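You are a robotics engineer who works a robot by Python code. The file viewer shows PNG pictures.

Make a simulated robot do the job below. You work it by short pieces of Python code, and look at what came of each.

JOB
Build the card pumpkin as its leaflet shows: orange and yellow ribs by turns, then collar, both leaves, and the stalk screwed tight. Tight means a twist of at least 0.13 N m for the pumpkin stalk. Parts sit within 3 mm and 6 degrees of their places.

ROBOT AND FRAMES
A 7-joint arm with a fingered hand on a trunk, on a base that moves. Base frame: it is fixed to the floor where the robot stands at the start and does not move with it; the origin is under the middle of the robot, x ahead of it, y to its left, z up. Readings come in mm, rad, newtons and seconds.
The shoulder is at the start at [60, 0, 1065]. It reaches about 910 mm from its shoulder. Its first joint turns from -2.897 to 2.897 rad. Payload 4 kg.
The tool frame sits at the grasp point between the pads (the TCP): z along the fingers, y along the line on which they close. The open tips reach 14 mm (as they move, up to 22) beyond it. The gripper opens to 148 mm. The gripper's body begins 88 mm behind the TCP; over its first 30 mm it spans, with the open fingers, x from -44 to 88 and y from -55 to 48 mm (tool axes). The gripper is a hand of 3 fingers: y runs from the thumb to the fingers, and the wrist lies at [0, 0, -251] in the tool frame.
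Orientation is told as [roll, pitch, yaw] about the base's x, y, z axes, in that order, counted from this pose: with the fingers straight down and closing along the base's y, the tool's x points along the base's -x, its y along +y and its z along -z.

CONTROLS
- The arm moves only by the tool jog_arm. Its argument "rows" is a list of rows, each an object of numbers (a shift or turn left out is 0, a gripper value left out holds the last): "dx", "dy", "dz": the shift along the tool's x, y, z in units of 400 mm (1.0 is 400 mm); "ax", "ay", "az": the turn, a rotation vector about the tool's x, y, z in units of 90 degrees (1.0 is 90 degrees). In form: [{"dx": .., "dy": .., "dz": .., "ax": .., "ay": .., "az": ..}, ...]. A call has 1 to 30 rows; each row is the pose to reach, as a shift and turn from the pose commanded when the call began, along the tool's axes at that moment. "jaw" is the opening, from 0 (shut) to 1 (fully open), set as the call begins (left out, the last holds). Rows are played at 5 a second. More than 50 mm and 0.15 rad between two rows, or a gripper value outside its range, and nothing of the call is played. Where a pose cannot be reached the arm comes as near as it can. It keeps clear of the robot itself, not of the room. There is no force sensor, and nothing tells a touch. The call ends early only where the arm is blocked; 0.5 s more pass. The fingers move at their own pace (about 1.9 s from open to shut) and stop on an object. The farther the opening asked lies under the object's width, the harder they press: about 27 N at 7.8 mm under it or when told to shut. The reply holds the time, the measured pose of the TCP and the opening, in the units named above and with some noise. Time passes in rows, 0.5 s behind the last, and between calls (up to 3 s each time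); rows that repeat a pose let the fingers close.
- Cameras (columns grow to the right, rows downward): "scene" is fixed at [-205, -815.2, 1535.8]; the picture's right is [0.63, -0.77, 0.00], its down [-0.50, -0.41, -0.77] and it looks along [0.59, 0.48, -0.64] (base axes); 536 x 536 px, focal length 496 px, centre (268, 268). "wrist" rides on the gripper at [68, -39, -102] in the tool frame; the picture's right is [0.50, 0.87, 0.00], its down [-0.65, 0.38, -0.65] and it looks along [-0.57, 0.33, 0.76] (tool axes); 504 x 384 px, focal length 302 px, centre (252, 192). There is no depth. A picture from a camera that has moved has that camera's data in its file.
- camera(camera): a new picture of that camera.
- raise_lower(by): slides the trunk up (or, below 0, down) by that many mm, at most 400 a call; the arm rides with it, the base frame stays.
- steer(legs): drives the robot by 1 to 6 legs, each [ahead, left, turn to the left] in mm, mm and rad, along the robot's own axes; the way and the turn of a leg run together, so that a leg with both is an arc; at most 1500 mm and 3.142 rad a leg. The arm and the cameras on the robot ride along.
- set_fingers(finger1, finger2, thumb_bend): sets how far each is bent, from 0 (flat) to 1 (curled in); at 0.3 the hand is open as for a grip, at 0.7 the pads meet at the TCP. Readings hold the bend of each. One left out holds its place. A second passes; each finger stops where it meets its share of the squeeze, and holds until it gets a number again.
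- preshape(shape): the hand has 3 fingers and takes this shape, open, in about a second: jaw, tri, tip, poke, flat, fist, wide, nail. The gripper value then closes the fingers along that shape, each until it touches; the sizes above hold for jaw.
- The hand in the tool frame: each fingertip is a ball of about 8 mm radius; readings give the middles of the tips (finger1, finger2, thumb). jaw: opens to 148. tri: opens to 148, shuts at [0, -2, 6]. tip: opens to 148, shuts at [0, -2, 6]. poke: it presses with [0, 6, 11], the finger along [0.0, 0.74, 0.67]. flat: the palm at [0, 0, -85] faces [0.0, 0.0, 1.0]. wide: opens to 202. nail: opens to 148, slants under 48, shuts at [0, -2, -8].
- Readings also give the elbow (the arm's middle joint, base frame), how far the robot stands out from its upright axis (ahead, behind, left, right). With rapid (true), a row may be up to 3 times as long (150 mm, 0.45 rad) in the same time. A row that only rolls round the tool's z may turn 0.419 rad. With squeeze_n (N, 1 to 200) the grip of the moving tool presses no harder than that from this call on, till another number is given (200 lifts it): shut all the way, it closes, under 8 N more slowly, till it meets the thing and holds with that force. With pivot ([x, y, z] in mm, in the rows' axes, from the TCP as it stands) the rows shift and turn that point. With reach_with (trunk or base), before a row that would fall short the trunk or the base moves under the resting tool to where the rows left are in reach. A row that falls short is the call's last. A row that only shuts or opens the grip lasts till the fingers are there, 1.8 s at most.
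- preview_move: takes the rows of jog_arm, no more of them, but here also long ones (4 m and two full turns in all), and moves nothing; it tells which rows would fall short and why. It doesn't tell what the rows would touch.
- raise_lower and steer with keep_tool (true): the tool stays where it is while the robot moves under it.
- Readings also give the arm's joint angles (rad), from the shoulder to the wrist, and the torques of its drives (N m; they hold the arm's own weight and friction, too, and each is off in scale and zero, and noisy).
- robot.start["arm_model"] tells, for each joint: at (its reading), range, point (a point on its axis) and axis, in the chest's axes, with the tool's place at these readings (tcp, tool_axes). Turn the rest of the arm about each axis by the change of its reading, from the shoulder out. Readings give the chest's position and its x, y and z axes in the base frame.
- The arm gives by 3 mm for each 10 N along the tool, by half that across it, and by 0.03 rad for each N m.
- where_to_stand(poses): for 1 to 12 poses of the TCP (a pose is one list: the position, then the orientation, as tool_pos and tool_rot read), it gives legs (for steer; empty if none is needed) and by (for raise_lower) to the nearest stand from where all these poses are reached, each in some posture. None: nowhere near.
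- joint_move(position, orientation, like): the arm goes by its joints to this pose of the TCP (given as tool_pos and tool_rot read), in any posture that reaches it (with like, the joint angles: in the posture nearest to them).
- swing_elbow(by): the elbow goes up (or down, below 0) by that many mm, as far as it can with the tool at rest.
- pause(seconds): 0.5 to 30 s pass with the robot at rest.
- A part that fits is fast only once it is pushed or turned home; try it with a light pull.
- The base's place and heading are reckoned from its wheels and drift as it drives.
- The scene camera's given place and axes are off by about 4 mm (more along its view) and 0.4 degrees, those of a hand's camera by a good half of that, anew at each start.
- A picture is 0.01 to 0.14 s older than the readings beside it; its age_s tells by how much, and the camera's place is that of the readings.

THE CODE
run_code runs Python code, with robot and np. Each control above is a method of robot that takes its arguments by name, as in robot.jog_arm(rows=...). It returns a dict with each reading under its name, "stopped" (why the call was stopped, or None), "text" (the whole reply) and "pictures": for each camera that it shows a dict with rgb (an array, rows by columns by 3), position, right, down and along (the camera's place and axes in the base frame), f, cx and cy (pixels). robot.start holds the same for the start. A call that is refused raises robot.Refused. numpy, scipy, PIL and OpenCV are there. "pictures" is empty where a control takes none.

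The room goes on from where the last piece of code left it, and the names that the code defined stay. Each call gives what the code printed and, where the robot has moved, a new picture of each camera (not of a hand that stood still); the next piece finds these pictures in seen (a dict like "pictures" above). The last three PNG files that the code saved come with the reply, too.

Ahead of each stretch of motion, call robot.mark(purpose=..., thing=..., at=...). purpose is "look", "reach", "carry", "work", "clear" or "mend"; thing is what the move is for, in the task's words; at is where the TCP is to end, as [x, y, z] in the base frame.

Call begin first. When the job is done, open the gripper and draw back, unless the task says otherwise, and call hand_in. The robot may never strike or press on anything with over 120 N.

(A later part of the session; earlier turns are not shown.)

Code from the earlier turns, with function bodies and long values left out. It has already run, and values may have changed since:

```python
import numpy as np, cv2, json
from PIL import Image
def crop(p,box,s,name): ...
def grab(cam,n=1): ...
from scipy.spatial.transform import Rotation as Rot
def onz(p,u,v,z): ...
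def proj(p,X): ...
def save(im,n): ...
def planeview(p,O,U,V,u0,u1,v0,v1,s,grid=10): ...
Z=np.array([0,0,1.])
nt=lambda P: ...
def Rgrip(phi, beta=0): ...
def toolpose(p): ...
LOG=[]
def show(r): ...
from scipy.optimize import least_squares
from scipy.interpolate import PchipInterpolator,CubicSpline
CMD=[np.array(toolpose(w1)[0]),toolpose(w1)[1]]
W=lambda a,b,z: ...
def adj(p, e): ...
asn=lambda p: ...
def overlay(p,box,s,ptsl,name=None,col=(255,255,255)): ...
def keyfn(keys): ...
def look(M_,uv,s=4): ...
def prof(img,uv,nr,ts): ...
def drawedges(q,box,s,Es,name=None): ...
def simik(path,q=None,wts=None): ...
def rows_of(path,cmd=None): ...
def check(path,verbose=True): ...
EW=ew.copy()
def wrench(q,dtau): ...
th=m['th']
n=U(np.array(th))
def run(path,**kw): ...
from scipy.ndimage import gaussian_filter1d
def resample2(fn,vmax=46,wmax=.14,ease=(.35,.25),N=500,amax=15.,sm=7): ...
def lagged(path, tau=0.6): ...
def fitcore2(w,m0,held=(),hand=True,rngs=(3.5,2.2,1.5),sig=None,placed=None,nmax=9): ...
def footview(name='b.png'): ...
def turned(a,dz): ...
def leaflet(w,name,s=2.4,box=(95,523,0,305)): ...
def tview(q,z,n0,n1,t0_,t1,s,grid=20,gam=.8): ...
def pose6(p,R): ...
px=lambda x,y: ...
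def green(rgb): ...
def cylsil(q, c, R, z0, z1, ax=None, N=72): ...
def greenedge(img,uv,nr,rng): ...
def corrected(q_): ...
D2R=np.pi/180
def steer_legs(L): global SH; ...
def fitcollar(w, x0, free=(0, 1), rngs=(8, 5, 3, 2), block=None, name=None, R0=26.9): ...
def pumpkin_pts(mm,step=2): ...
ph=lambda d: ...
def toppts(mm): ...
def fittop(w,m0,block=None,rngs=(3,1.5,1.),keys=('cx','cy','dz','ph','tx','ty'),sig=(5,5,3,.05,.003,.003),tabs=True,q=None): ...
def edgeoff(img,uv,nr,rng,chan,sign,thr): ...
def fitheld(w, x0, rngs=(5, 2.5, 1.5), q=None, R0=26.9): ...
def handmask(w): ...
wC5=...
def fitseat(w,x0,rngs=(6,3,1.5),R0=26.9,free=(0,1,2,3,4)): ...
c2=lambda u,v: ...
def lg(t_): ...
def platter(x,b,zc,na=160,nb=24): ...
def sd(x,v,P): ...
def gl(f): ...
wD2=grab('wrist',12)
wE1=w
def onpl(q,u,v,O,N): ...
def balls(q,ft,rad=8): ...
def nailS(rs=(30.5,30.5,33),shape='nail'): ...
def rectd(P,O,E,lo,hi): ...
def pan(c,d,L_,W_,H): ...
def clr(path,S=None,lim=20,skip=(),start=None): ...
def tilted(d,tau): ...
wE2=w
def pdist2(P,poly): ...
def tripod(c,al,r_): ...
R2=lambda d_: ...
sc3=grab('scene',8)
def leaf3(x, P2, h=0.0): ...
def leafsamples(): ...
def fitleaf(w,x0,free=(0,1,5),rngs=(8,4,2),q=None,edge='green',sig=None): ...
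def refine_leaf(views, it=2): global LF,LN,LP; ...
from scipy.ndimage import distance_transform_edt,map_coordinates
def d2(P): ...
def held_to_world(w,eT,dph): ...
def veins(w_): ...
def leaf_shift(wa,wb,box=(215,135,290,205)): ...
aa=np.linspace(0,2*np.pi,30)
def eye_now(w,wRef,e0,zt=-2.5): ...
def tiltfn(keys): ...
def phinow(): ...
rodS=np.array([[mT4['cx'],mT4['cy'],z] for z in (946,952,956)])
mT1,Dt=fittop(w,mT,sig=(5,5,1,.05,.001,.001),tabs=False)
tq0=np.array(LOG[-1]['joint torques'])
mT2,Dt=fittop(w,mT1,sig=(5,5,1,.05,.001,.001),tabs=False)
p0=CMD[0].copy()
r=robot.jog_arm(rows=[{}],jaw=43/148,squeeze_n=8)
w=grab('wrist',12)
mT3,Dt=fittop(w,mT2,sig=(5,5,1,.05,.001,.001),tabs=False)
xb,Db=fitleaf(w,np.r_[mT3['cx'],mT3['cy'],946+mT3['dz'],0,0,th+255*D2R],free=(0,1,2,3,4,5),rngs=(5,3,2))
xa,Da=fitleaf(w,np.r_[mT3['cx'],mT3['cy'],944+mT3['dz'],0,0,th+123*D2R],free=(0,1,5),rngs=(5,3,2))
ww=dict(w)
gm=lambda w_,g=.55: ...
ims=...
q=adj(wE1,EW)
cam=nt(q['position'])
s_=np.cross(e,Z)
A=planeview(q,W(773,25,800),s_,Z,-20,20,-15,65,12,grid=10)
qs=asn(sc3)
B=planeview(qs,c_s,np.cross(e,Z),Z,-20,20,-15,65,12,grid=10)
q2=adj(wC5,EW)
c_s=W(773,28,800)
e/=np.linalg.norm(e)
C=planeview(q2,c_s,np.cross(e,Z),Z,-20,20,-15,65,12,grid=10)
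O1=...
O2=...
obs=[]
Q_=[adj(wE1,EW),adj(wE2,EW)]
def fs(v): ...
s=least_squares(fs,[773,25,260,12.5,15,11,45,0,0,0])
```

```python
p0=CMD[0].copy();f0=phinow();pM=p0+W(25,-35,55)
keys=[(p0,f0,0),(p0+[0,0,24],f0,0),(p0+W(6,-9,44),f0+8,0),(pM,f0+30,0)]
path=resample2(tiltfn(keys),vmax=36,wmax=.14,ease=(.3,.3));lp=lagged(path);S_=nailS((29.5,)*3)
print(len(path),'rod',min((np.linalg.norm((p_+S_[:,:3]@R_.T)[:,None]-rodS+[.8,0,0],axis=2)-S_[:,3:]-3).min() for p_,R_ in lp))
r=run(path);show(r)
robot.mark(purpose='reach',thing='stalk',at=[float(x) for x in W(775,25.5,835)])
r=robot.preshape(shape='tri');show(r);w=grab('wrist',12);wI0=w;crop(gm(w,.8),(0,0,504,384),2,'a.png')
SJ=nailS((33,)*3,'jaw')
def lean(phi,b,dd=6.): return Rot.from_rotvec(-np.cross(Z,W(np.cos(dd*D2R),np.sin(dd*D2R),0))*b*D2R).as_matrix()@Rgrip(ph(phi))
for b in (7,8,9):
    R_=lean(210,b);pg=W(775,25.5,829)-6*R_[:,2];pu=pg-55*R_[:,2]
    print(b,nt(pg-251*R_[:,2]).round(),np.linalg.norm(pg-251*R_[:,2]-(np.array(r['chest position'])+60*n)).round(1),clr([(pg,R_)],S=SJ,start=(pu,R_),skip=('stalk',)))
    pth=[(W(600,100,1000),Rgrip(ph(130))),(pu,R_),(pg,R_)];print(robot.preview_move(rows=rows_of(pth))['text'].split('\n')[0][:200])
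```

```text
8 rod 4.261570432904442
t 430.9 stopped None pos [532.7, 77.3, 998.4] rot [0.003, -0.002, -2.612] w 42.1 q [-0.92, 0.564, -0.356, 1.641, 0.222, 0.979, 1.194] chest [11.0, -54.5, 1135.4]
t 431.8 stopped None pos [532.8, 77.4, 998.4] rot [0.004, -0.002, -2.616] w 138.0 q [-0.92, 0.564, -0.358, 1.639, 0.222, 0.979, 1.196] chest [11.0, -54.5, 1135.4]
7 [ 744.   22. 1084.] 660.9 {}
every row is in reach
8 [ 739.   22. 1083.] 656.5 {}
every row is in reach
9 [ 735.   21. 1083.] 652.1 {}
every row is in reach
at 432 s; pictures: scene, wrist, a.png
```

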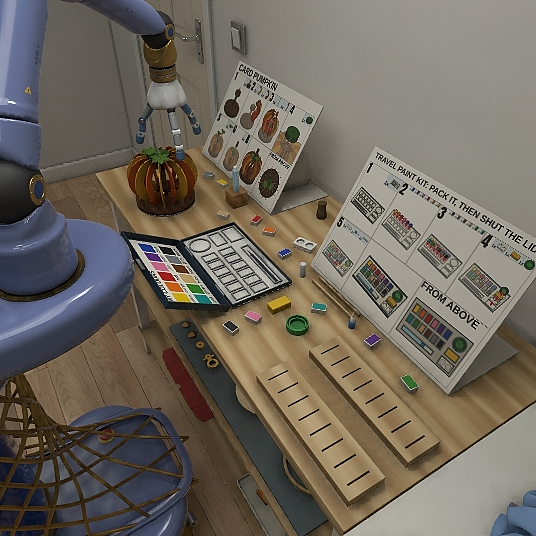

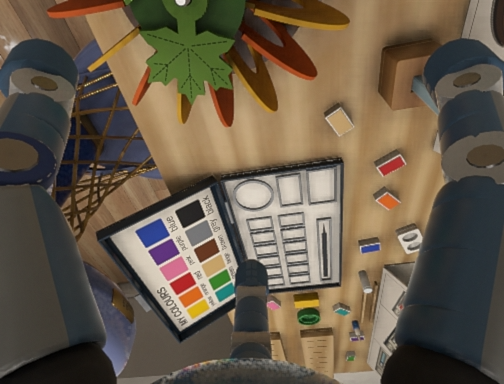

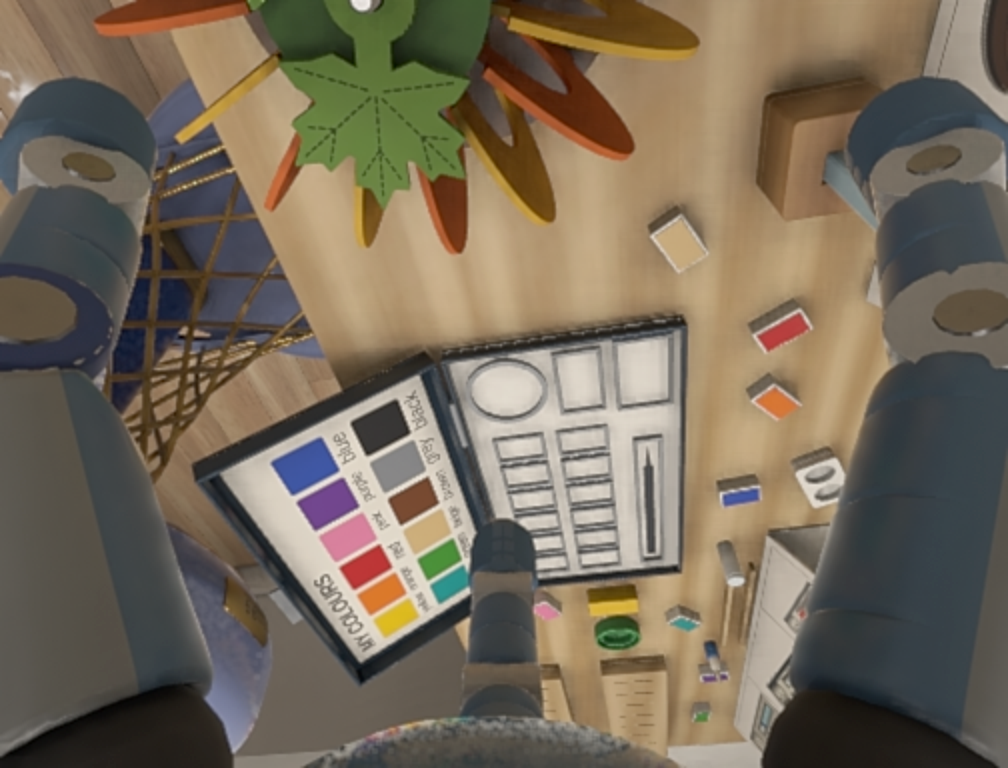

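```python
def leanfn(keys,dd=6.):
    K=np.array([np.r_[k[0],k[1]*D2R,k[2]*D2R] for k in keys])
    d=np.maximum(np.linalg.norm(np.diff(K[:,:3],axis=0),axis=1),200*np.linalg.norm(np.diff(K[:,3:],axis=0),axis=1))**.8;s=np.r_[0,np.cumsum(d)];s/=s[-1];sp=PchipInterpolator(s,K)
    def fn(x):
        k=sp(x);return k[:3],lean(k[3]/D2R,k[4]/D2R,dd)
    return fn
bS=7.3;RS=lean(210,bS);pg=W(775,25.5,829)-6*RS[:,2]-[.7,1.8,-.5];pu=pg-45*RS[:,2];p0=CMD[0].copy();f0=phinow()
keys=[(p0,f0,0),(W(590,120,985),f0+70,1.5),(W(715,28,935),192,5.5),(pu+W(-8,0,20),207,7),(pu,210,bS)]
path=resample2(leanfn(keys),vmax=52,wmax=.21,ease=(.25,.22));txt=robot.preview_move(rows=rows_of(path))['text'].split('\n')[0];o=clr(lagged(path),S=nailS((45,)*3,'jaw'),lim=30);print(txt,len(path),o,simik(path)[-1])
if txt.startswith('every row') and min([v[0] for v in o.values()]+[30])>8:
    r=run(path,jaw=46/148);show(r);print(r['fingertips']);w=grab('wrist',12);wI1=w;crop(gm(w,.7),(0,0,504,384),2,'a.png')
```

```text
every row is in reach 17 {'lfP': (13.6, 15, 40)} [-0.04  1.29  0.22  0.61 -0.23  1.13 -1.92]
t 435.9 stopped None pos [733.7, -233.1, 878.3] rot [-0.055, -0.113, 0.19] w 46.1 q [-0.045, 1.302, 0.216, 0.581, -0.23, 1.145, -1.923] chest [11.5, -55.6, 1134.0]
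[[26.7, 15.6, 5.6], [-25.8, 15.0, 5.3], [0.0, -31.7, 5.7]]
at 436 s; pictures: scene, wrist, a.png
```

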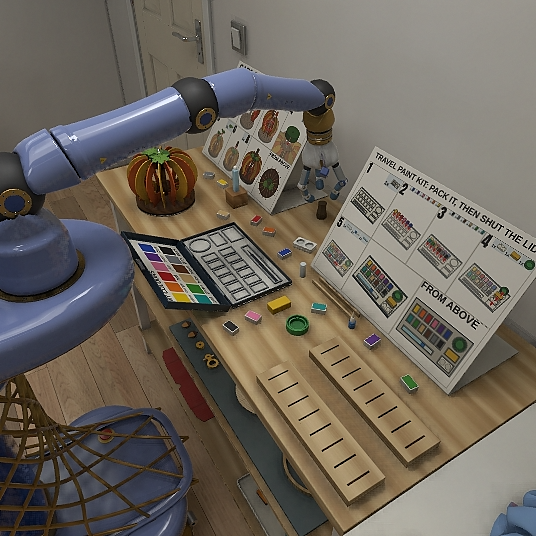

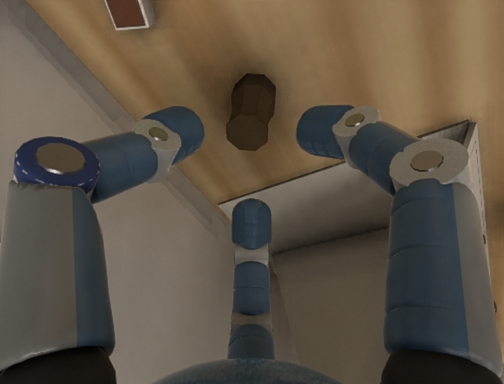

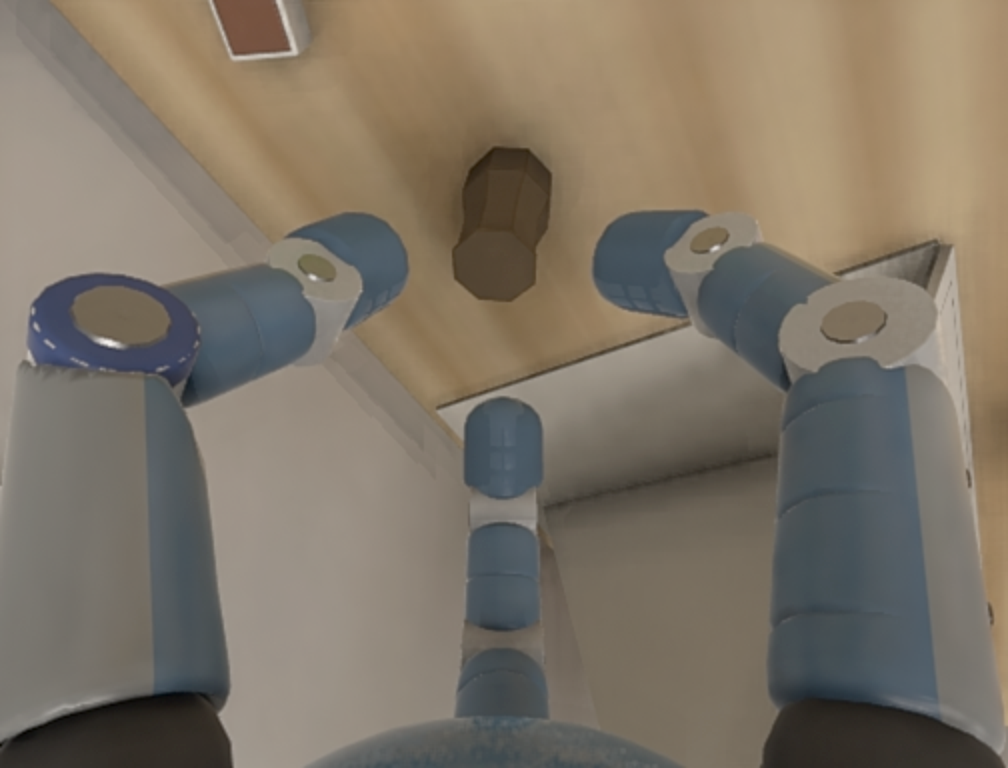

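```python
SHP=np.array([13.5,14.,10.3,31.,11.9,44.])
def stalkM(x): return Rot.from_rotvec([x[3],x[4],0]).as_matrix()@Rot.from_rotvec([0,0,x[5]]).as_matrix()
def stalkV(x,sh):
    a=np.arange(8)*np.pi/4;return np.array([x[:3]+np.c_[r_*np.cos(a),r_*np.sin(a),0*a+z]@stalkM(x).T for r_,z in ((sh[0],0),(sh[0],sh[1]),(sh[2],sh[3]),(sh[4],sh[5]))])
def fingers_mask(w_):
    c=cv2.GaussianBlur(w_['rgb'],(0,0),.8).astype(float);mk=(c[...,2]>c[...,0]*1.08).astype(np.uint8);return cv2.dilate(cv2.morphologyEx(mk,cv2.MORPH_OPEN,np.ones((3,3),np.uint8)),np.ones((7,7),np.uint8))
def stalk_edges(q,x,sh,rng,fm,creases=True):
    V_=stalkV(x,sh);cam=q['position'];faces={}
    for i in range(3):
        for k in range(8): faces[(i,k)]=np.array([V_[i,k],V_[i,(k+1)%8],V_[i+1,(k+1)%8],V_[i+1,k]])
    faces['top']=V_[3];faces['bot']=V_[0][::-1];nrm={k:np.cross(f[1]-f[0],f[2]-f[1]) for k,f in faces.items()};fr={k:nrm[k]@(cam-f[0])>0 for k,f in faces.items()};Ed=[]
    for k in range(8):
        for i in range(4): Ed.append(((i,k),(i,(k+1)%8),'bot' if i==0 else (i-1,k),'top' if i==3 else (i,k)))
        for i in range(3): Ed.append(((i,k),(i+1,k),(i,k),(i,(k-1)%8)))
    polys={k:proj(q,f).astype(np.float32) for k,f in faces.items() if fr[k]};I=[];sil=[]
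    for a,b,f1,f2 in Ed:
        s_=fr[f1]!=fr[f2]
        if not(s_ or (creases and fr[f1] and f2=='top')): continue
        L_=np.linalg.norm(proj(q,V_[a])-proj(q,V_[b]));m_=max(int(L_/2.5),1)
        for u in (np.arange(m_)+1)/(m_+1):
            X=V_[a]+(V_[b]-V_[a])*u;uv=proj(q,X);ov=[k for k,P in polys.items() if k not in(f1,f2) and cv2.pointPolygonTest(P,(float(uv[0]),float(uv[1])),True)>(-.01 if s_ else 0)]
            if s_ and ov: continue
            I.append((*a,*b,u));sil.append(s_)
    I=np.array(I);ix=I[:,:4].astype(int);pt=lambda V_:V_[ix[:,0],ix[:,1]]*(1-I[:,4:])+V_[ix[:,2],ix[:,3]]*I[:,4:]
    uv=proj(q,pt(V_));tg=proj(q,V_[ix[:,2],ix[:,3]])-proj(q,V_[ix[:,0],ix[:,1]]);nr=tg[:,::-1]*[1,-1]/np.linalg.norm(tg,axis=1)[:,None]
    ts=np.arange(-rng-3,rng+3.01,.125);pr=prof((255*(q['rgb']/255.)**.9),uv,nr,ts);g=np.linalg.norm(gaussian_filter1d(pr,6,axis=1,order=1),axis=2)*8;j=np.argmax(g*np.exp(-.3*(ts/rng)**2)-999*(np.abs(ts)>rng),axis=1);off=ts[j]
    ok=(g[np.arange(len(j)),j]>np.where(sil,4,1.5))&(np.abs(off)<rng-.1)&(look(fm,uv,1)==0);uv2=(uv+nr*off[:,None])[ok]
    return (lambda x,sh:((proj(q,pt(stalkV(x,sh))[ok])-uv2)*nr[ok]).sum(1)),dict(uv=uv2,nr=nr[ok])
def fitstalk(w_,x0,free=(0,1,5),rngs=(5,2.5,1.5),sig=None,q=None,quiet=False):
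    q=adj(w_,EW) if q is None else q;x=np.array(x0,float);free=list(free);fm=fingers_mask(w_);sg=np.array([20,20,20,.3,.3,1.] if sig is None else sig)[free];xp=x[free].copy()
    for rng in rngs:
        fr,E=stalk_edges(q,x,SHP,rng,fm);c_=1.5 if rng<3 else 5
        def f(v):
            y=x.copy();y[free]=v;r_=fr(y,SHP)/.3;return np.r_[np.sign(r_)*c_*np.sqrt(np.log1p((r_/c_)**2)),(v-xp)/sg]
        s=least_squares(f,x[free],x_scale=np.array([1,1,1,.03,.03,.1])[free]);x[free]=s.x
    rr=fr(x,SHP)
    if not quiet: print('stalk',x[:3].round(2),'tilt',np.degrees(x[3:5]).round(2),'ph',round(np.degrees(x[5]-th),1),len(rr),np.median(np.abs(rr)).round(2),'sd',(np.sqrt(np.diag(np.linalg.inv(s.jac.T@s.jac)))*np.array([1,1,1,57.3,57.3,57.3])[free]).round(2))
    return x,(E,rr)
x0=np.r_[W(775,25.5,800),0,0,th+262.5*D2R];VW=[wE1,wE2,wD2,wI1];XS=[fitstalk(w_,x0)[0] for w_ in VW]
for rng in (2.5,1.5,1.5):
    EE=[stalk_edges(adj(w_,EW),x_,SHP,rng,fingers_mask(w_)) for w_,x_ in zip(VW,XS)]
    def f(v):
        out=[]
        for i,(fr,E) in enumerate(EE): out.append(fr(np.r_[W(*v[6:8],800)+v[9+3*i:12+3*i],0,0,v[8]],v[:6])/.3)
        r_=np.concatenate(out);return np.r_[np.sign(r_)*1.5*np.sqrt(np.log1p((r_/1.5)**2)),v[9:]/np.tile([1,1,.7],4)]
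    s=least_squares(f,np.r_[SHP,775,25.5,XS[-1][5],np.concatenate([x_[:3]-W(775,25.5,800) for x_ in XS])]);v=s.x;SHP=v[:6].copy();XS=[np.r_[W(*v[6:8],800)+v[9+3*i:12+3*i],0,0,v[8]] for i in range(4)];print(v.round(2))
xk,Dk=fitstalk(wI1,XS[-1],free=(0,1,2,5));ww=dict(w);ww['rgb']=gm(w,.6);drawedges(ww,(205,60,300,160),10,[Dk],'a.png');p,R=toolpose(w);print(nt(xk[:3]),p-CMD[0])
```

```text
stalk [ 738.87 -236.5   800.  ] tilt [0. 0.] ph 264.0 85 0.12 sd [0.05 0.03 0.6 ]
stalk [ 737.23 -235.95  800.  ] tilt [0. 0.] ph 261.6 100 0.24 sd [0.05 0.04 0.85]
stalk [ 739.65 -236.42  800.  ] tilt [0. 0.] ph 266.7 33 0.12 sd [0.17 0.16 2.33]
stalk [ 739.09 -236.67  800.  ] tilt [0. 0.] ph 263.5 94 0.24 sd [0.04 0.03 0.54]
[ 13.8   13.49  10.11  30.18  11.9   43.79 775.51  25.42   4.24  -0.05  -0.04   0.2   -0.94   0.16  -0.34   0.77  -0.01   0.07   0.23  -0.11   0.16]
[ 13.84  13.78  10.12  29.38  11.87  43.78 775.55  25.43   4.24  -0.09  -0.05   0.21  -0.96   0.15  -0.33   0.82  -0.02   0.09   0.23  -0.07   0.15]
[ 13.84  13.89  10.09  28.96  11.87  43.77 775.55  25.43   4.24  -0.06  -0.04   0.2   -0.97   0.16  -0.3    0.8   -0.05   0.06   0.22  -0.07   0.19]
stalk [ 739.27 -236.57  800.19] tilt [0. 0.] ph 262.3 94 0.13 sd [0.1  0.06 0.19 0.49]
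[775.78  25.44 800.19] [ 1.26  2.37 -1.92]
at 436 s; pictures: a.png
```

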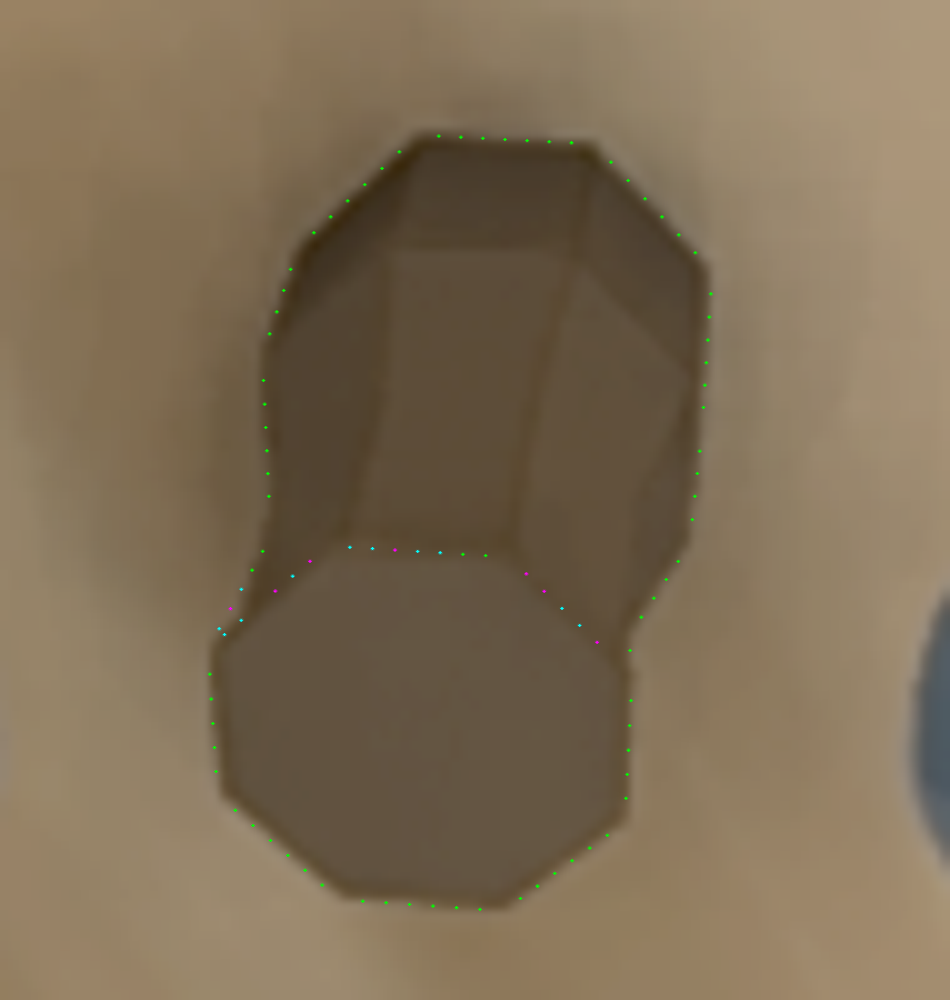

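```python
off_=p-CMD[0];tg=xk[:3]+[0,0,29.5]-6*RS[:,2]-off_;p0=CMD[0].copy()
path=resample2(keyfn([(p0,CMD[1]),(tg-22*RS[:,2],RS),(tg,RS)]),vmax=20);ok=check(path);print(clr([(p_+off_,R_) for p_,R_ in path],S=nailS((31,)*3,'jaw')))
if ok:
    r=run(path);show(r);w=grab('wrist',8);wI2=w;p,R=toolpose(w);xk,Dk=fitstalk(w,xk,free=(0,1,2,5));rel=p+6*R[:,2]-xk[:3];print(rel,p-CMD[0])
    if np.abs(rel[:2]).max()<1.5 and abs(rel[2]-29.5)<2:
        r=robot.jog_arm(rows=[{}],jaw=0,squeeze_n=12);show(r);print(r['fingertips'])
        w=grab('wrist',12);wI3=w;p,R=toolpose(w);xk,Dk=fitstalk(w,xk,free=range(6));print(p+6*R[:,2]-xk[:3])
    ww=dict(w);ww['rgb']=gm(w,.6);drawedges(ww,(182,90,322,230),7,[Dk],'a.png')
```

```text
5 rows: every row is in reach | sim end [-0.05  1.42  0.21  0.48 -0.23  1.13 -1.94]
{'stalk': (5.4, 3, 48)}
t 437.3 stopped None pos [738.0, -235.8, 836.5] rot [-0.056, -0.115, 0.19] w 46.1 q [-0.059, 1.436, 0.213, 0.435, -0.232, 1.154, -1.939] chest [11.4, -55.7, 1134.0]
stalk [ 738.72 -236.18  800.62] tilt [0. 0.] ph 262.0 116 0.13 sd [0.07 0.05 0.11 0.36]
[-0.41 -0.07 30.25] [ 0.3   2.69 -0.74]
t 439.1 stopped None pos [738.1, -235.9, 836.8] rot [-0.056, -0.115, 0.19] w 20.0 q [-0.059, 1.435, 0.213, 0.436, -0.232, 1.152, -1.939] chest [11.3, -55.7, 1134.0]
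[[11.8, 6.5, 6.3], [-15.4, 8.9, 5.2], [0.6, -18.4, 5.4]]
stalk [ 740.42 -237.51  802.28] tilt [ 0.92 -0.94] ph 260.5 68 0.09 sd [0.11 0.07 0.2  0.1  0.1  0.51]
[-2.03  1.22 28.93]
at 439 s; pictures: scene, wrist, a.png
```

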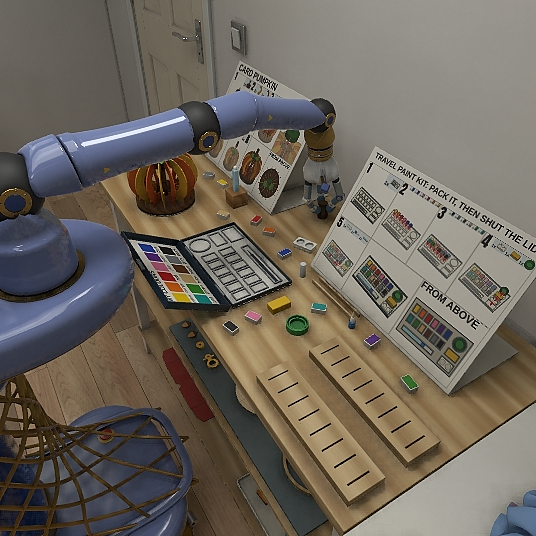

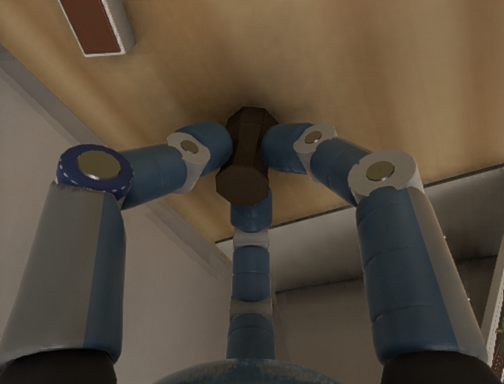

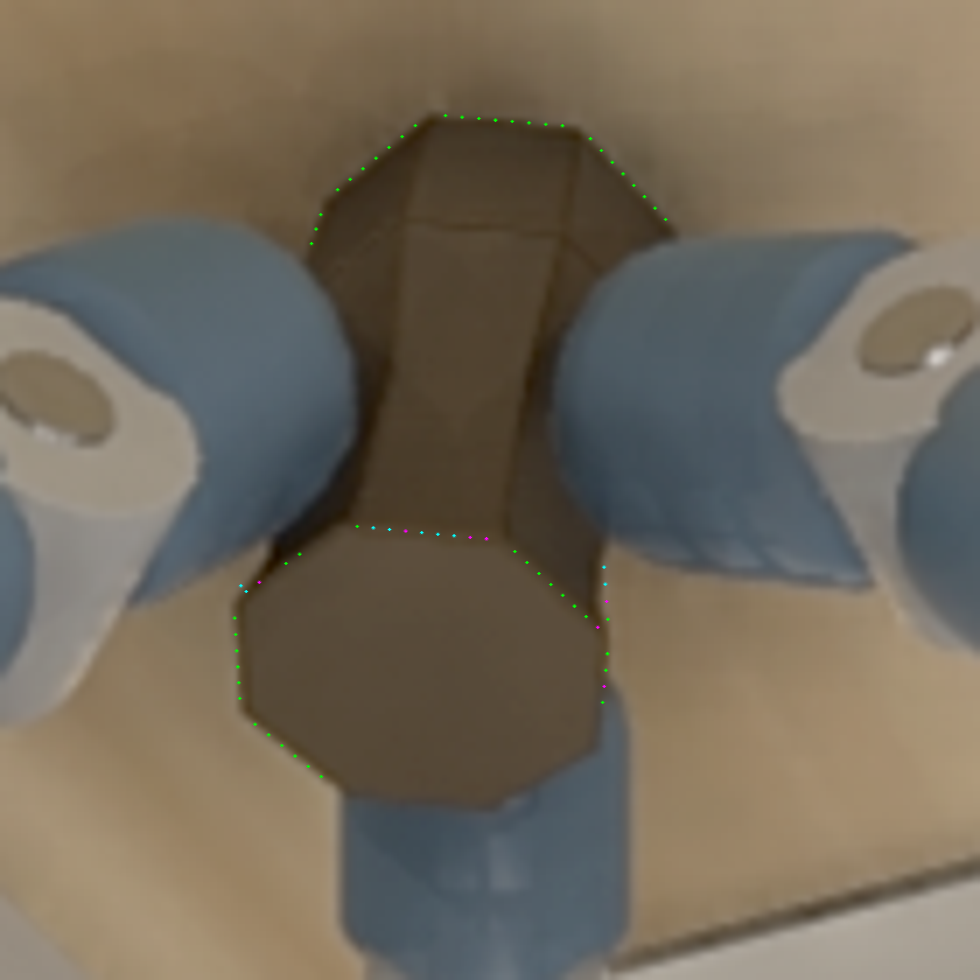

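```python
def heldstalk(w_,x):
    p,R=toolpose(w_);return R.T@(x[:3]-p),R.T@stalkM(x)
def stalk_world(w_,bT,MT):
    p,R=toolpose(w_);M=R@MT;ax=M[:,2];rv=np.cross(Z,ax);rv*=np.arcsin(np.linalg.norm(rv))/max(np.linalg.norm(rv),1e-9);M0=Rot.from_rotvec(-rv).as_matrix()@M
    return np.r_[p+R@bT,rv[:2],np.arctan2(M0[1,0],M0[0,0])]
def upright(phi,aT):
    R=Rgrip(ph(phi));ax=R@aT;rv=np.cross(ax,Z);rv*=np.arcsin(np.linalg.norm(rv))/max(np.linalg.norm(rv),1e-9);return Rot.from_rotvec(rv).as_matrix()@R
bT,MT=heldstalk(w,xk);aT=MT[:,2];print(bT,aT,np.degrees(np.arccos(-aT[2])))
phiS=312.;RODc=np.array([535.5,141.2,958.5]);RT=upright(phiS,aT);top=RODc+[0,0,34]-RT@bT;p0=CMD[0].copy();R0_=CMD[1].copy()
kp=[p0,p0+W(-5,0,30),W(700,25,935),W(575,140,1015),top+W(22,-35,6),top];kf=[210,210,218,262,phiS-12,phiS]
K=np.array([np.r_[a,b*D2R] for a,b in zip(kp,kf)]);dd=np.maximum(np.linalg.norm(np.diff(K[:,:3],axis=0),axis=1),200*np.abs(np.diff(K[:,3])))**.8;ss=np.r_[0,np.cumsum(dd)];ss/=ss[-1];sp_=PchipInterpolator(ss,K)
e0_=Rot.from_matrix(R0_@upright(210,aT).T).as_rotvec()
def fn(x):
    k=sp_(x);return k[:3],Rot.from_rotvec(e0_*max(0,1-x*2)).as_matrix()@upright(k[3]/D2R,aT)
path=resample2(fn,vmax=44,wmax=.146);ok=check(path);SH_=np.vstack([nailS((17,)*3,'jaw'),[np.r_[bT+aT*h,14] for h in (12,30)]]);o=clr(lagged(path),S=SH_,skip=('stalk',));print(o)
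cone=[(RODc-upright(f,aT)@bT,upright(f,aT)) for f in np.arange(phiS,-30,-8.)];Q=simik(path+cone);print(Q[len(path)::6].round(2))
if ok and min([v[0] for v in o.values()]+[9])>6:
    robot.mark(purpose='carry',thing='stalk',at=[float(x) for x in RODc-RT@bT])
    r=run(path);show(r);print(r['fingertips']);w=grab('wrist',12);wJ0=w;p,R=toolpose(w);print(p-CMD[0],Rot.from_matrix(R@CMD[1].T).as_rotvec()*1e3)
    xk,Dk=fitstalk(w,stalk_world(w,bT,MT),free=range(6));bT1,MT1=heldstalk(w,xk);print(bT1,MT1[:,2])
    mT,Dt=fittop(w,{**mT1,'cx':536,'cy':143,'tx':0,'ty':0,'dz':0},rngs=(5,3,1.5,1),sig=(5,5,1,.05,.001,.001),tabs=False)
    ww=dict(w);ww['rgb']=gm(w,.7);drawedges(ww,(132,0,372,220),4,[Dk,Dt],'a.png')
    q=adj(ww,EW);c=np.array([mT['cx'],mT['cy'],mT['dz']]);u0,v0=proj(q,c+[0,0,953]).round().astype(int);print(u0-20,v0-20)
    overlay(q,(u0-20,v0-20,u0+20,v0+20),20,[c+np.c_[r_*np.cos(aa),r_*np.sin(aa),0*aa+z] for r_,z in ((3,947.1),(1.9,958.5))],'b.png')
```

```text
[ 1.62 -0.01 34.98] [-0.1  -0.07 -0.99] 6.786167659636063
17 rows: every row is in reach | sim end [-0.19  0.64  0.77  1.58 -0.4   1.02 -2.84]
{}
[[-0.21  0.68  0.74  1.62 -0.43  0.94 -2.81]
 [-0.4   0.58  0.5   1.68 -0.35  0.85 -2.  ]
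 [-0.63  0.57  0.25  1.64 -0.29  0.89 -1.18]
 [-0.8   0.62  0.05  1.52 -0.18  1.02 -0.42]
 [-0.88  0.69 -0.11  1.4  -0.01  1.14  0.28]
 [-0.93  0.72 -0.26  1.37  0.19  1.2   0.96]
 [-0.99  0.7  -0.41  1.44  0.38  1.15  1.64]
 [-1.11  0.67 -0.58  1.57  0.54  1.05  2.34]]
t 442.9 stopped None pos [534.6, 140.9, 1027.3] rot [-0.066, -0.1, 1.963] w 20.0 q [-0.204, 0.641, 0.756, 1.573, -0.387, 1.026, -2.841] chest [11.0, -55.6, 1134.4]
[[11.8, 6.5, 6.3], [-14.9, 7.9, 4.7], [0.6, -18.4, 5.4]]
[-0.49  2.17 -0.06] [ 3.29  3.38 -0.04]
stalk [534.8  144.39 992.05] tilt [ 0.24 -0.28] ph 2.1 68 0.19 sd [0.09 0.11 0.22 0.12 0.1  0.54]
[ 0.79 -0.23 35.47] [-0.1  -0.06 -0.99]
top {'cx': np.float64(536.193), 'cy': np.float64(142.5701), 'dz': np.float64(0.3721), 'ph': np.float64(3.5593), 'tx': np.float64(-0.0005), 'ty': np.float64(-0.0001)} n 77 med 0.16 sd [0.27 0.3  0.67 0.   0.   0.  ]
240 73
at 443 s; pictures: scene, wrist, a.png, b.png
```

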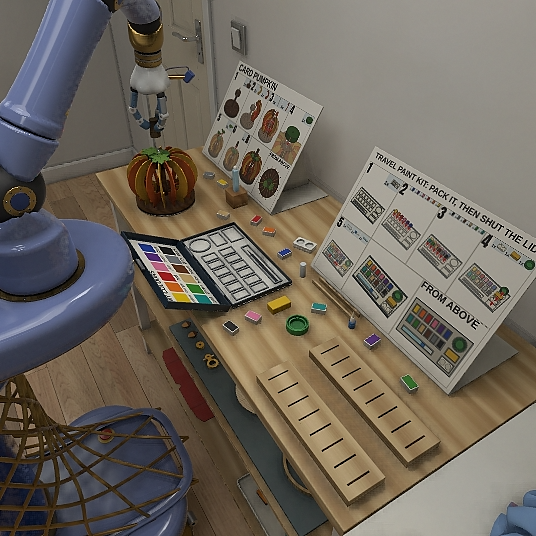

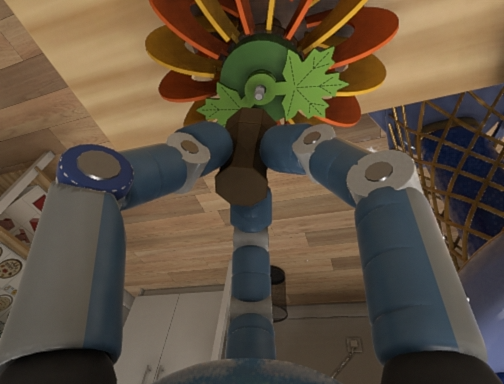

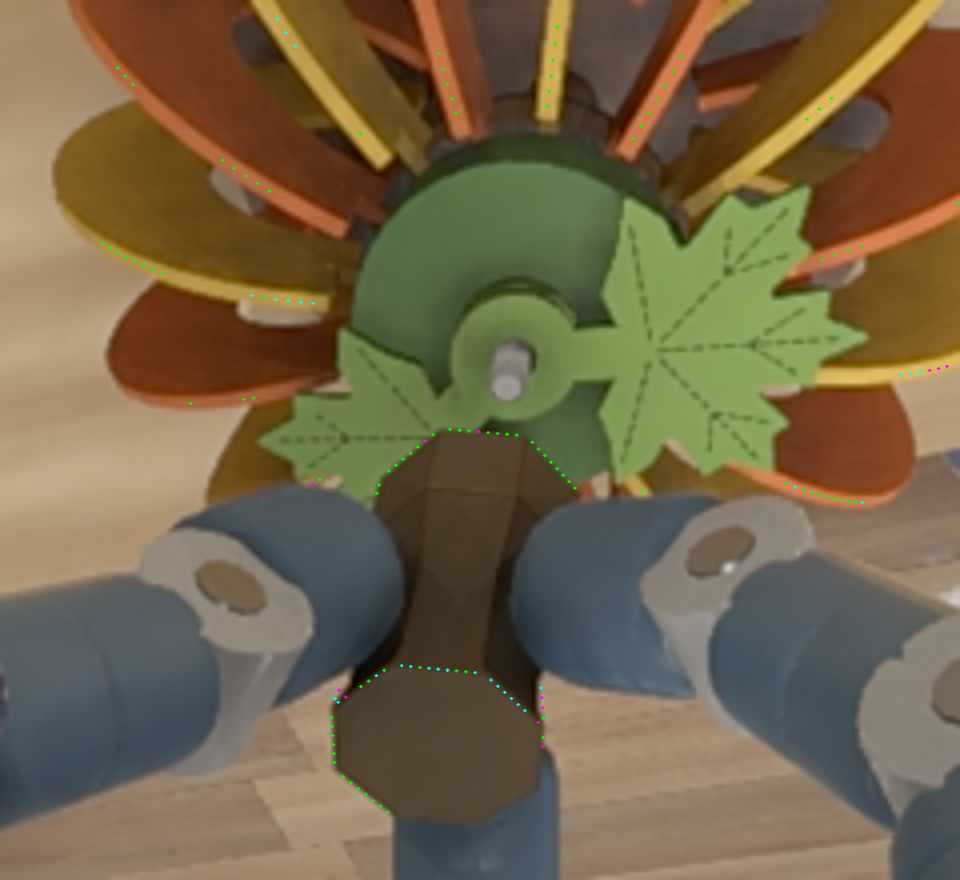

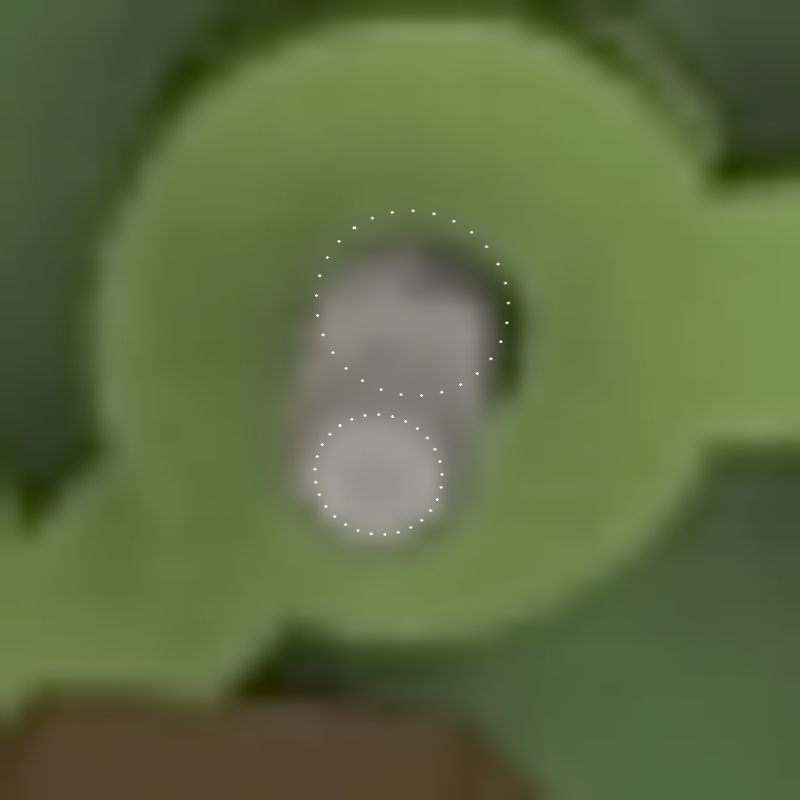

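```python
rt=onz(q,240+373/20,73+477/20,958.5+mT['dz']);print(rt)
mRef=dict(mT);rodoff=rt-np.array([mT['cx'],mT['cy'],mT['dz']]);bT,MT=bT1,MT1;aT=MT[:,2]
Rn=upright(phiS,aT);d=rt+[0,0,3]-xk[:3]+(CMD[1]-Rn)@bT;print(d,Rot.from_matrix(Rn@CMD[1].T).as_rotvec()*1e3)
path=resample2(keyfn([(CMD[0],CMD[1]),(CMD[0]+d*[.8,.8,.5],Rn),(CMD[0]+d,Rn)]),vmax=20,ease=(.35,.2))
r=run(path);show(r);print(r['joint torques'])
def look_stalk(name='a.png',N=12,m0=None,quiet=False):
    global mT,xk,w,bTn,MTn
    w=grab('wrist',N);p,R=toolpose(w)
    mT,Dt=fittop(w,{**(m0 or mT),'tx':0,'ty':0},rngs=(5,3,1.5,1),sig=(5,5,1.5,.2,.002,.002),tabs=False)
    xk,Dk=fitstalk(w,stalk_world(w,bT,MT),free=range(6));bTn,MTn=heldstalk(w,xk);c=np.array([mT['cx']+135*mT['tx'],mT['cy']+135*mT['ty'],mT['dz']])
    print('base rel. to axis',(xk[:3]-c).round(2),'in tool',bTn.round(2),MTn[:,2].round(3),'tool-cmd',(p-CMD[0]).round(2),'core turn',round(np.degrees(mT['ph']-mRef['ph']),1))
    ww=dict(w);ww['rgb']=gm(w,.7);drawedges(ww,(122,0,382,230),4,[Dk,Dt],name)
look_stalk();wJ1=w
```

```text
[536.24 142.74 958.87]
[  1.73  -1.62 -30.17] [-0.92  8.22  0.47]
t 444.2 stopped None pos [535.9, 138.7, 997.3] rot [-0.056, -0.1, 1.962] w 19.8 q [-0.216, 0.689, 0.73, 1.593, -0.419, 0.974, -2.827] chest [11.2, -55.6, 1134.3]
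[0.59, -14.95, 3.74, -4.73, 0.01, -0.13, 0.03]
top {'cx': np.float64(535.7078), 'cy': np.float64(143.3645), 'dz': np.float64(-0.7468), 'ph': np.float64(3.5583), 'tx': np.float64(-0.0031), 'ty': np.float64(-0.0001)} n 69 med 0.16 sd [0.43 0.41 0.73 0.   0.   0.  ]
stalk [536.66 142.3  963.01] tilt [ 0.17 -0.08] ph 1.8 69 0.13 sd [0.09 0.11 0.22 0.12 0.1  0.53]
base rel. to axis [  1.38  -1.06 963.76] in tool [ 0.76 -0.59 35.38] [-0.1  -0.05 -0.99] tool-cmd [-0.3   1.75  0.99] core turn -0.1
at 444 s; pictures: scene, wrist, a.png
```

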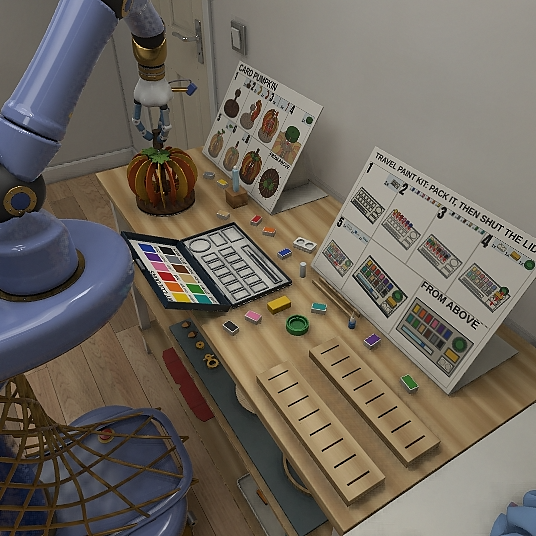

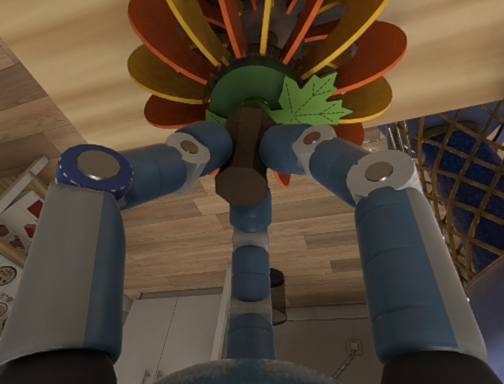

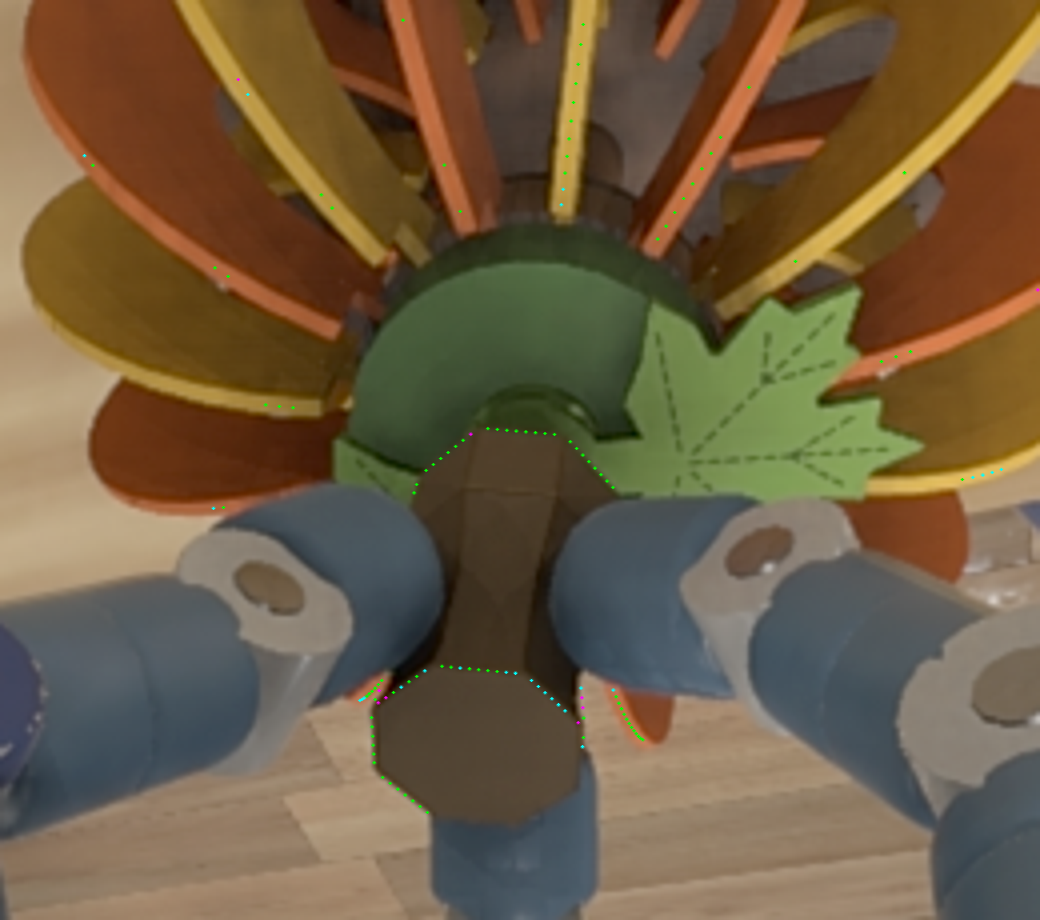

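```python
def vein_track(wa,wb,za,dzb,ctr,rad=17):
    # world shift (x,y) of the leaf's veins from picture a to picture b, heights given
    qa,qb=adj(wa,EW),adj(wb,EW);g_=np.arange(-rad,rad,.4);X,Y=np.meshgrid(g_,g_);P=np.c_[X.ravel(),Y.ravel(),0*X.ravel()];P=P[np.linalg.norm(P,axis=1)<rad]+ctr;P[:,2]=za(P)
    smp=lambda im,q,P:map_coordinates(im,(proj(q,P)-.5).T[::-1],order=1)
    def gmask(w_):
        c=cv2.GaussianBlur(w_['rgb'],(0,0),1).astype(float);return cv2.erode(((green(c)>.08)&(c[...,2]<.75*c[...,0])&(c[...,1]>70)).astype(np.uint8),np.ones((5,5),np.uint8)).astype(float)
    ok=(smp(gmask(wa),qa,P)>.99)&(smp(gmask(wb),qb,P+[0,0,dzb])>.99);P=P[ok];A=smp(veins(wa),qa,P);B=veins(wb)
    def f(v):
        Pn=(P-ctr)@Rot.from_rotvec([0,0,v[2]]).as_matrix().T+ctr+[v[0],v[1],dzb];return smp(B,qb,Pn)*v[3]-A
    s=min([least_squares(f,[a,b,0,1],x_scale=[1,1,.05,1],diff_step=1e-3) for a in (-1.1,.05,1.1) for b in (-1.1,.05,1.1)],key=lambda s:s.cost);print('veins',s.x.round(3),len(P),round(1-2*s.cost/(A**2).sum(),2));return s.x
dL=W(np.cos(254.9*D2R),np.sin(254.9*D2R),0);ctr=np.r_[rt[:2],0]+28*dL
for dzb in (.5,1.05,1.6):
    v=vein_track(wJ0,wJ1,lambda P:948.3-.125*((P-np.r_[rt[:2],0])@dL),dzb,ctr);print(dzb,'base - rod',(toolpose(wJ1)[0]+toolpose(wJ1)[1]@((bT+bTn)/2)-(rt+[v[0],v[1],dzb])).round(2))
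    mm,_=fittop(wJ1,{**mRef,'dz':mRef['dz']+dzb},sig=(5,5,.01,.2,.0005,.0005),tabs=False);print('   ribs',(xk[:2]-[mm['cx']-mRef['cx'],mm['cy']-mRef['cy']]-rt[:2]).round(2))
```

```text
veins [-0.26  0.    0.    0.98] 3062 0.95
0.5 base - rod [ 0.53 -0.52  3.59]
top {'cx': np.float64(536.1096), 'cy': np.float64(142.6104), 'dz': np.float64(0.8719), 'ph': np.float64(3.5589), 'tx': np.float64(-0.0009), 'ty': np.float64(-0.0)} n 68 med 0.16 sd [0.08 0.08 0.01 0.   0.   0.  ]
   ribs [ 0.51 -0.48]
veins [ 0.02 -0.15  0.    0.98] 3021 0.95
1.05 base - rod [ 0.25 -0.37  3.04]
top {'cx': np.float64(536.334), 'cy': np.float64(142.3593), 'dz': np.float64(1.4218), 'ph': np.float64(3.5589), 'tx': np.float64(-0.0009), 'ty': np.float64(-0.0)} n 69 med 0.16 sd [0.08 0.08 0.01 0.   0.   0.  ]
   ribs [ 0.29 -0.23]
veins [ 0.28 -0.29  0.    0.98] 2971 0.95
1.6 base - rod [-0.01 -0.22  2.49]
top {'cx': np.float64(536.5703), 'cy': np.float64(142.0997), 'dz': np.float64(1.9718), 'ph': np.float64(3.559), 'tx': np.float64(-0.0009), 'ty': np.float64(0.0)} n 69 med 0.19 sd [0.08 0.08 0.01 0.   0.   0.  ]
   ribs [0.05 0.03]
at 444 s; pictures: none, as the robot has not moved
```

```python
tq0=np.array(LOG[-1]['joint torques']);p0=CMD[0].copy();dxy=np.array([-.22,.22,0])
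r=run([(p0+dxy+[0,0,z],CMD[1]) for z in (-1.8,-3.6,-5.2)]);show(r);print(r['fingertips'],r['joint torques'],wrench(r['joint angles'],np.array(r['joint torques'])-tq0))
look_stalk();wJ2=w
```

```text
t 445.0 stopped None pos [536.6, 139.4, 991.4] rot [-0.056, -0.1, 1.962] w 19.8 q [-0.222, 0.698, 0.726, 1.595, -0.424, 0.963, -2.824] chest [11.3, -55.6, 1134.3]
[[11.8, 6.5, 6.3], [-14.9, 7.9, 4.7], [0.6, -18.4, 5.4]] [0.4, -14.51, 3.72, -4.46, 0.02, -0.21, -0.01] [-0.17 -0.42  1.11]
top {'cx': np.float64(536.4056), 'cy': np.float64(142.8371), 'dz': np.float64(-1.7322), 'ph': np.float64(3.5564), 'tx': np.float64(-0.0045), 'ty': np.float64(-0.0)} n 69 med 0.17 sd [0.41 0.4  0.66 0.   0.   0.  ]
stalk [537.04 142.39 956.37] tilt [ 0.27 -0.1 ] ph 2.0 66 0.13 sd [0.09 0.11 0.22 0.11 0.1  0.52]
base rel. to axis [  1.24  -0.44 958.1 ] in tool [ 0.65 -0.6  35.48] [-0.1  -0.05 -0.99] tool-cmd [ 0.33  1.49 -0.38] core turn -0.2
at 445 s; pictures: scene, wrist, a.png
```

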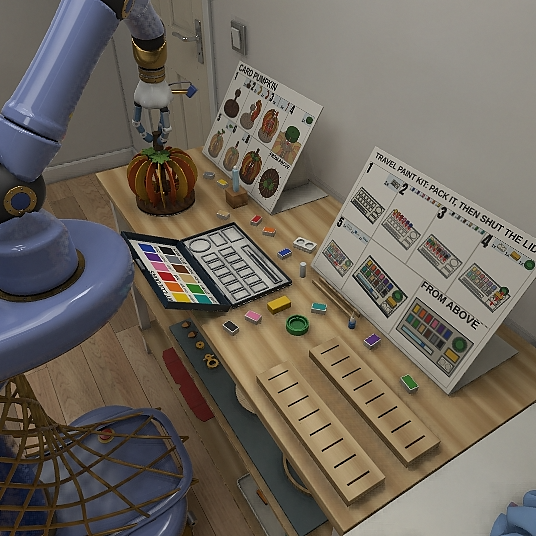

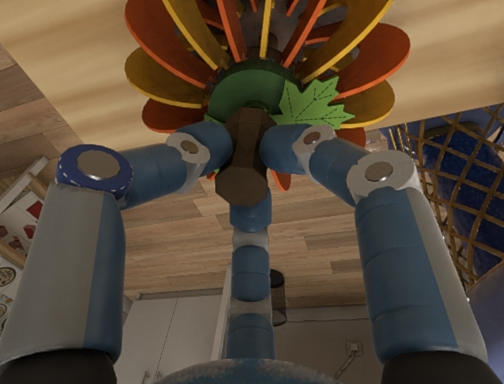

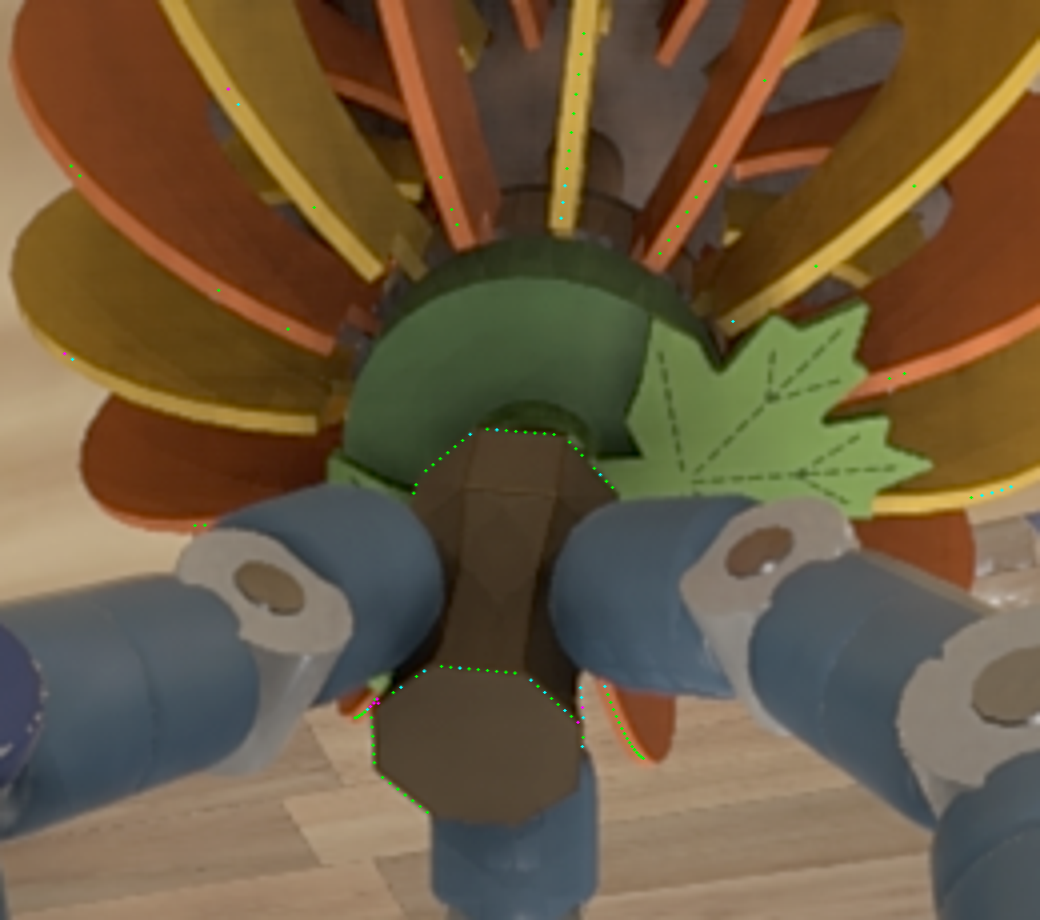

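```python
p0=CMD[0].copy()
r=run([(p0+[0,0,z],CMD[1]) for z in (-1,-2)]);show(r);print(r['fingertips'],r['joint torques'],wrench(r['joint angles'],np.array(r['joint torques'])-tq0))
look_stalk();wJ3=w
```

```text
t 445.5 stopped None pos [536.4, 139.3, 989.3] rot [-0.056, -0.1, 1.962] w 19.8 q [-0.222, 0.7, 0.724, 1.597, -0.426, 0.96, -2.822] chest [11.3, -55.6, 1134.3]
[[11.8, 6.5, 6.3], [-14.9, 7.9, 4.7], [0.6, -18.4, 5.4]] [0.4, -14.62, 3.55, -4.82, 0.04, -0.18, -0.01] [-0.21 -0.27  0.69]
top {'cx': np.float64(535.6282), 'cy': np.float64(143.5197), 'dz': np.float64(-1.8249), 'ph': np.float64(3.5567), 'tx': np.float64(-0.0028), 'ty': np.float64(-0.0002)} n 67 med 0.17 sd [0.48 0.43 0.75 0.   0.   0.  ]
stalk [537.01 142.58 956.33] tilt [0.34 0.03] ph 2.4 64 0.18 sd [0.09 0.12 0.22 0.12 0.1  0.54]
base rel. to axis [  1.76  -0.91 958.16] in tool [ 0.61 -0.51 35.42] [-0.1  -0.05 -0.99] tool-cmd [0.38 1.66 1.53] core turn -0.1
at 446 s; pictures: scene, wrist, a.png
```

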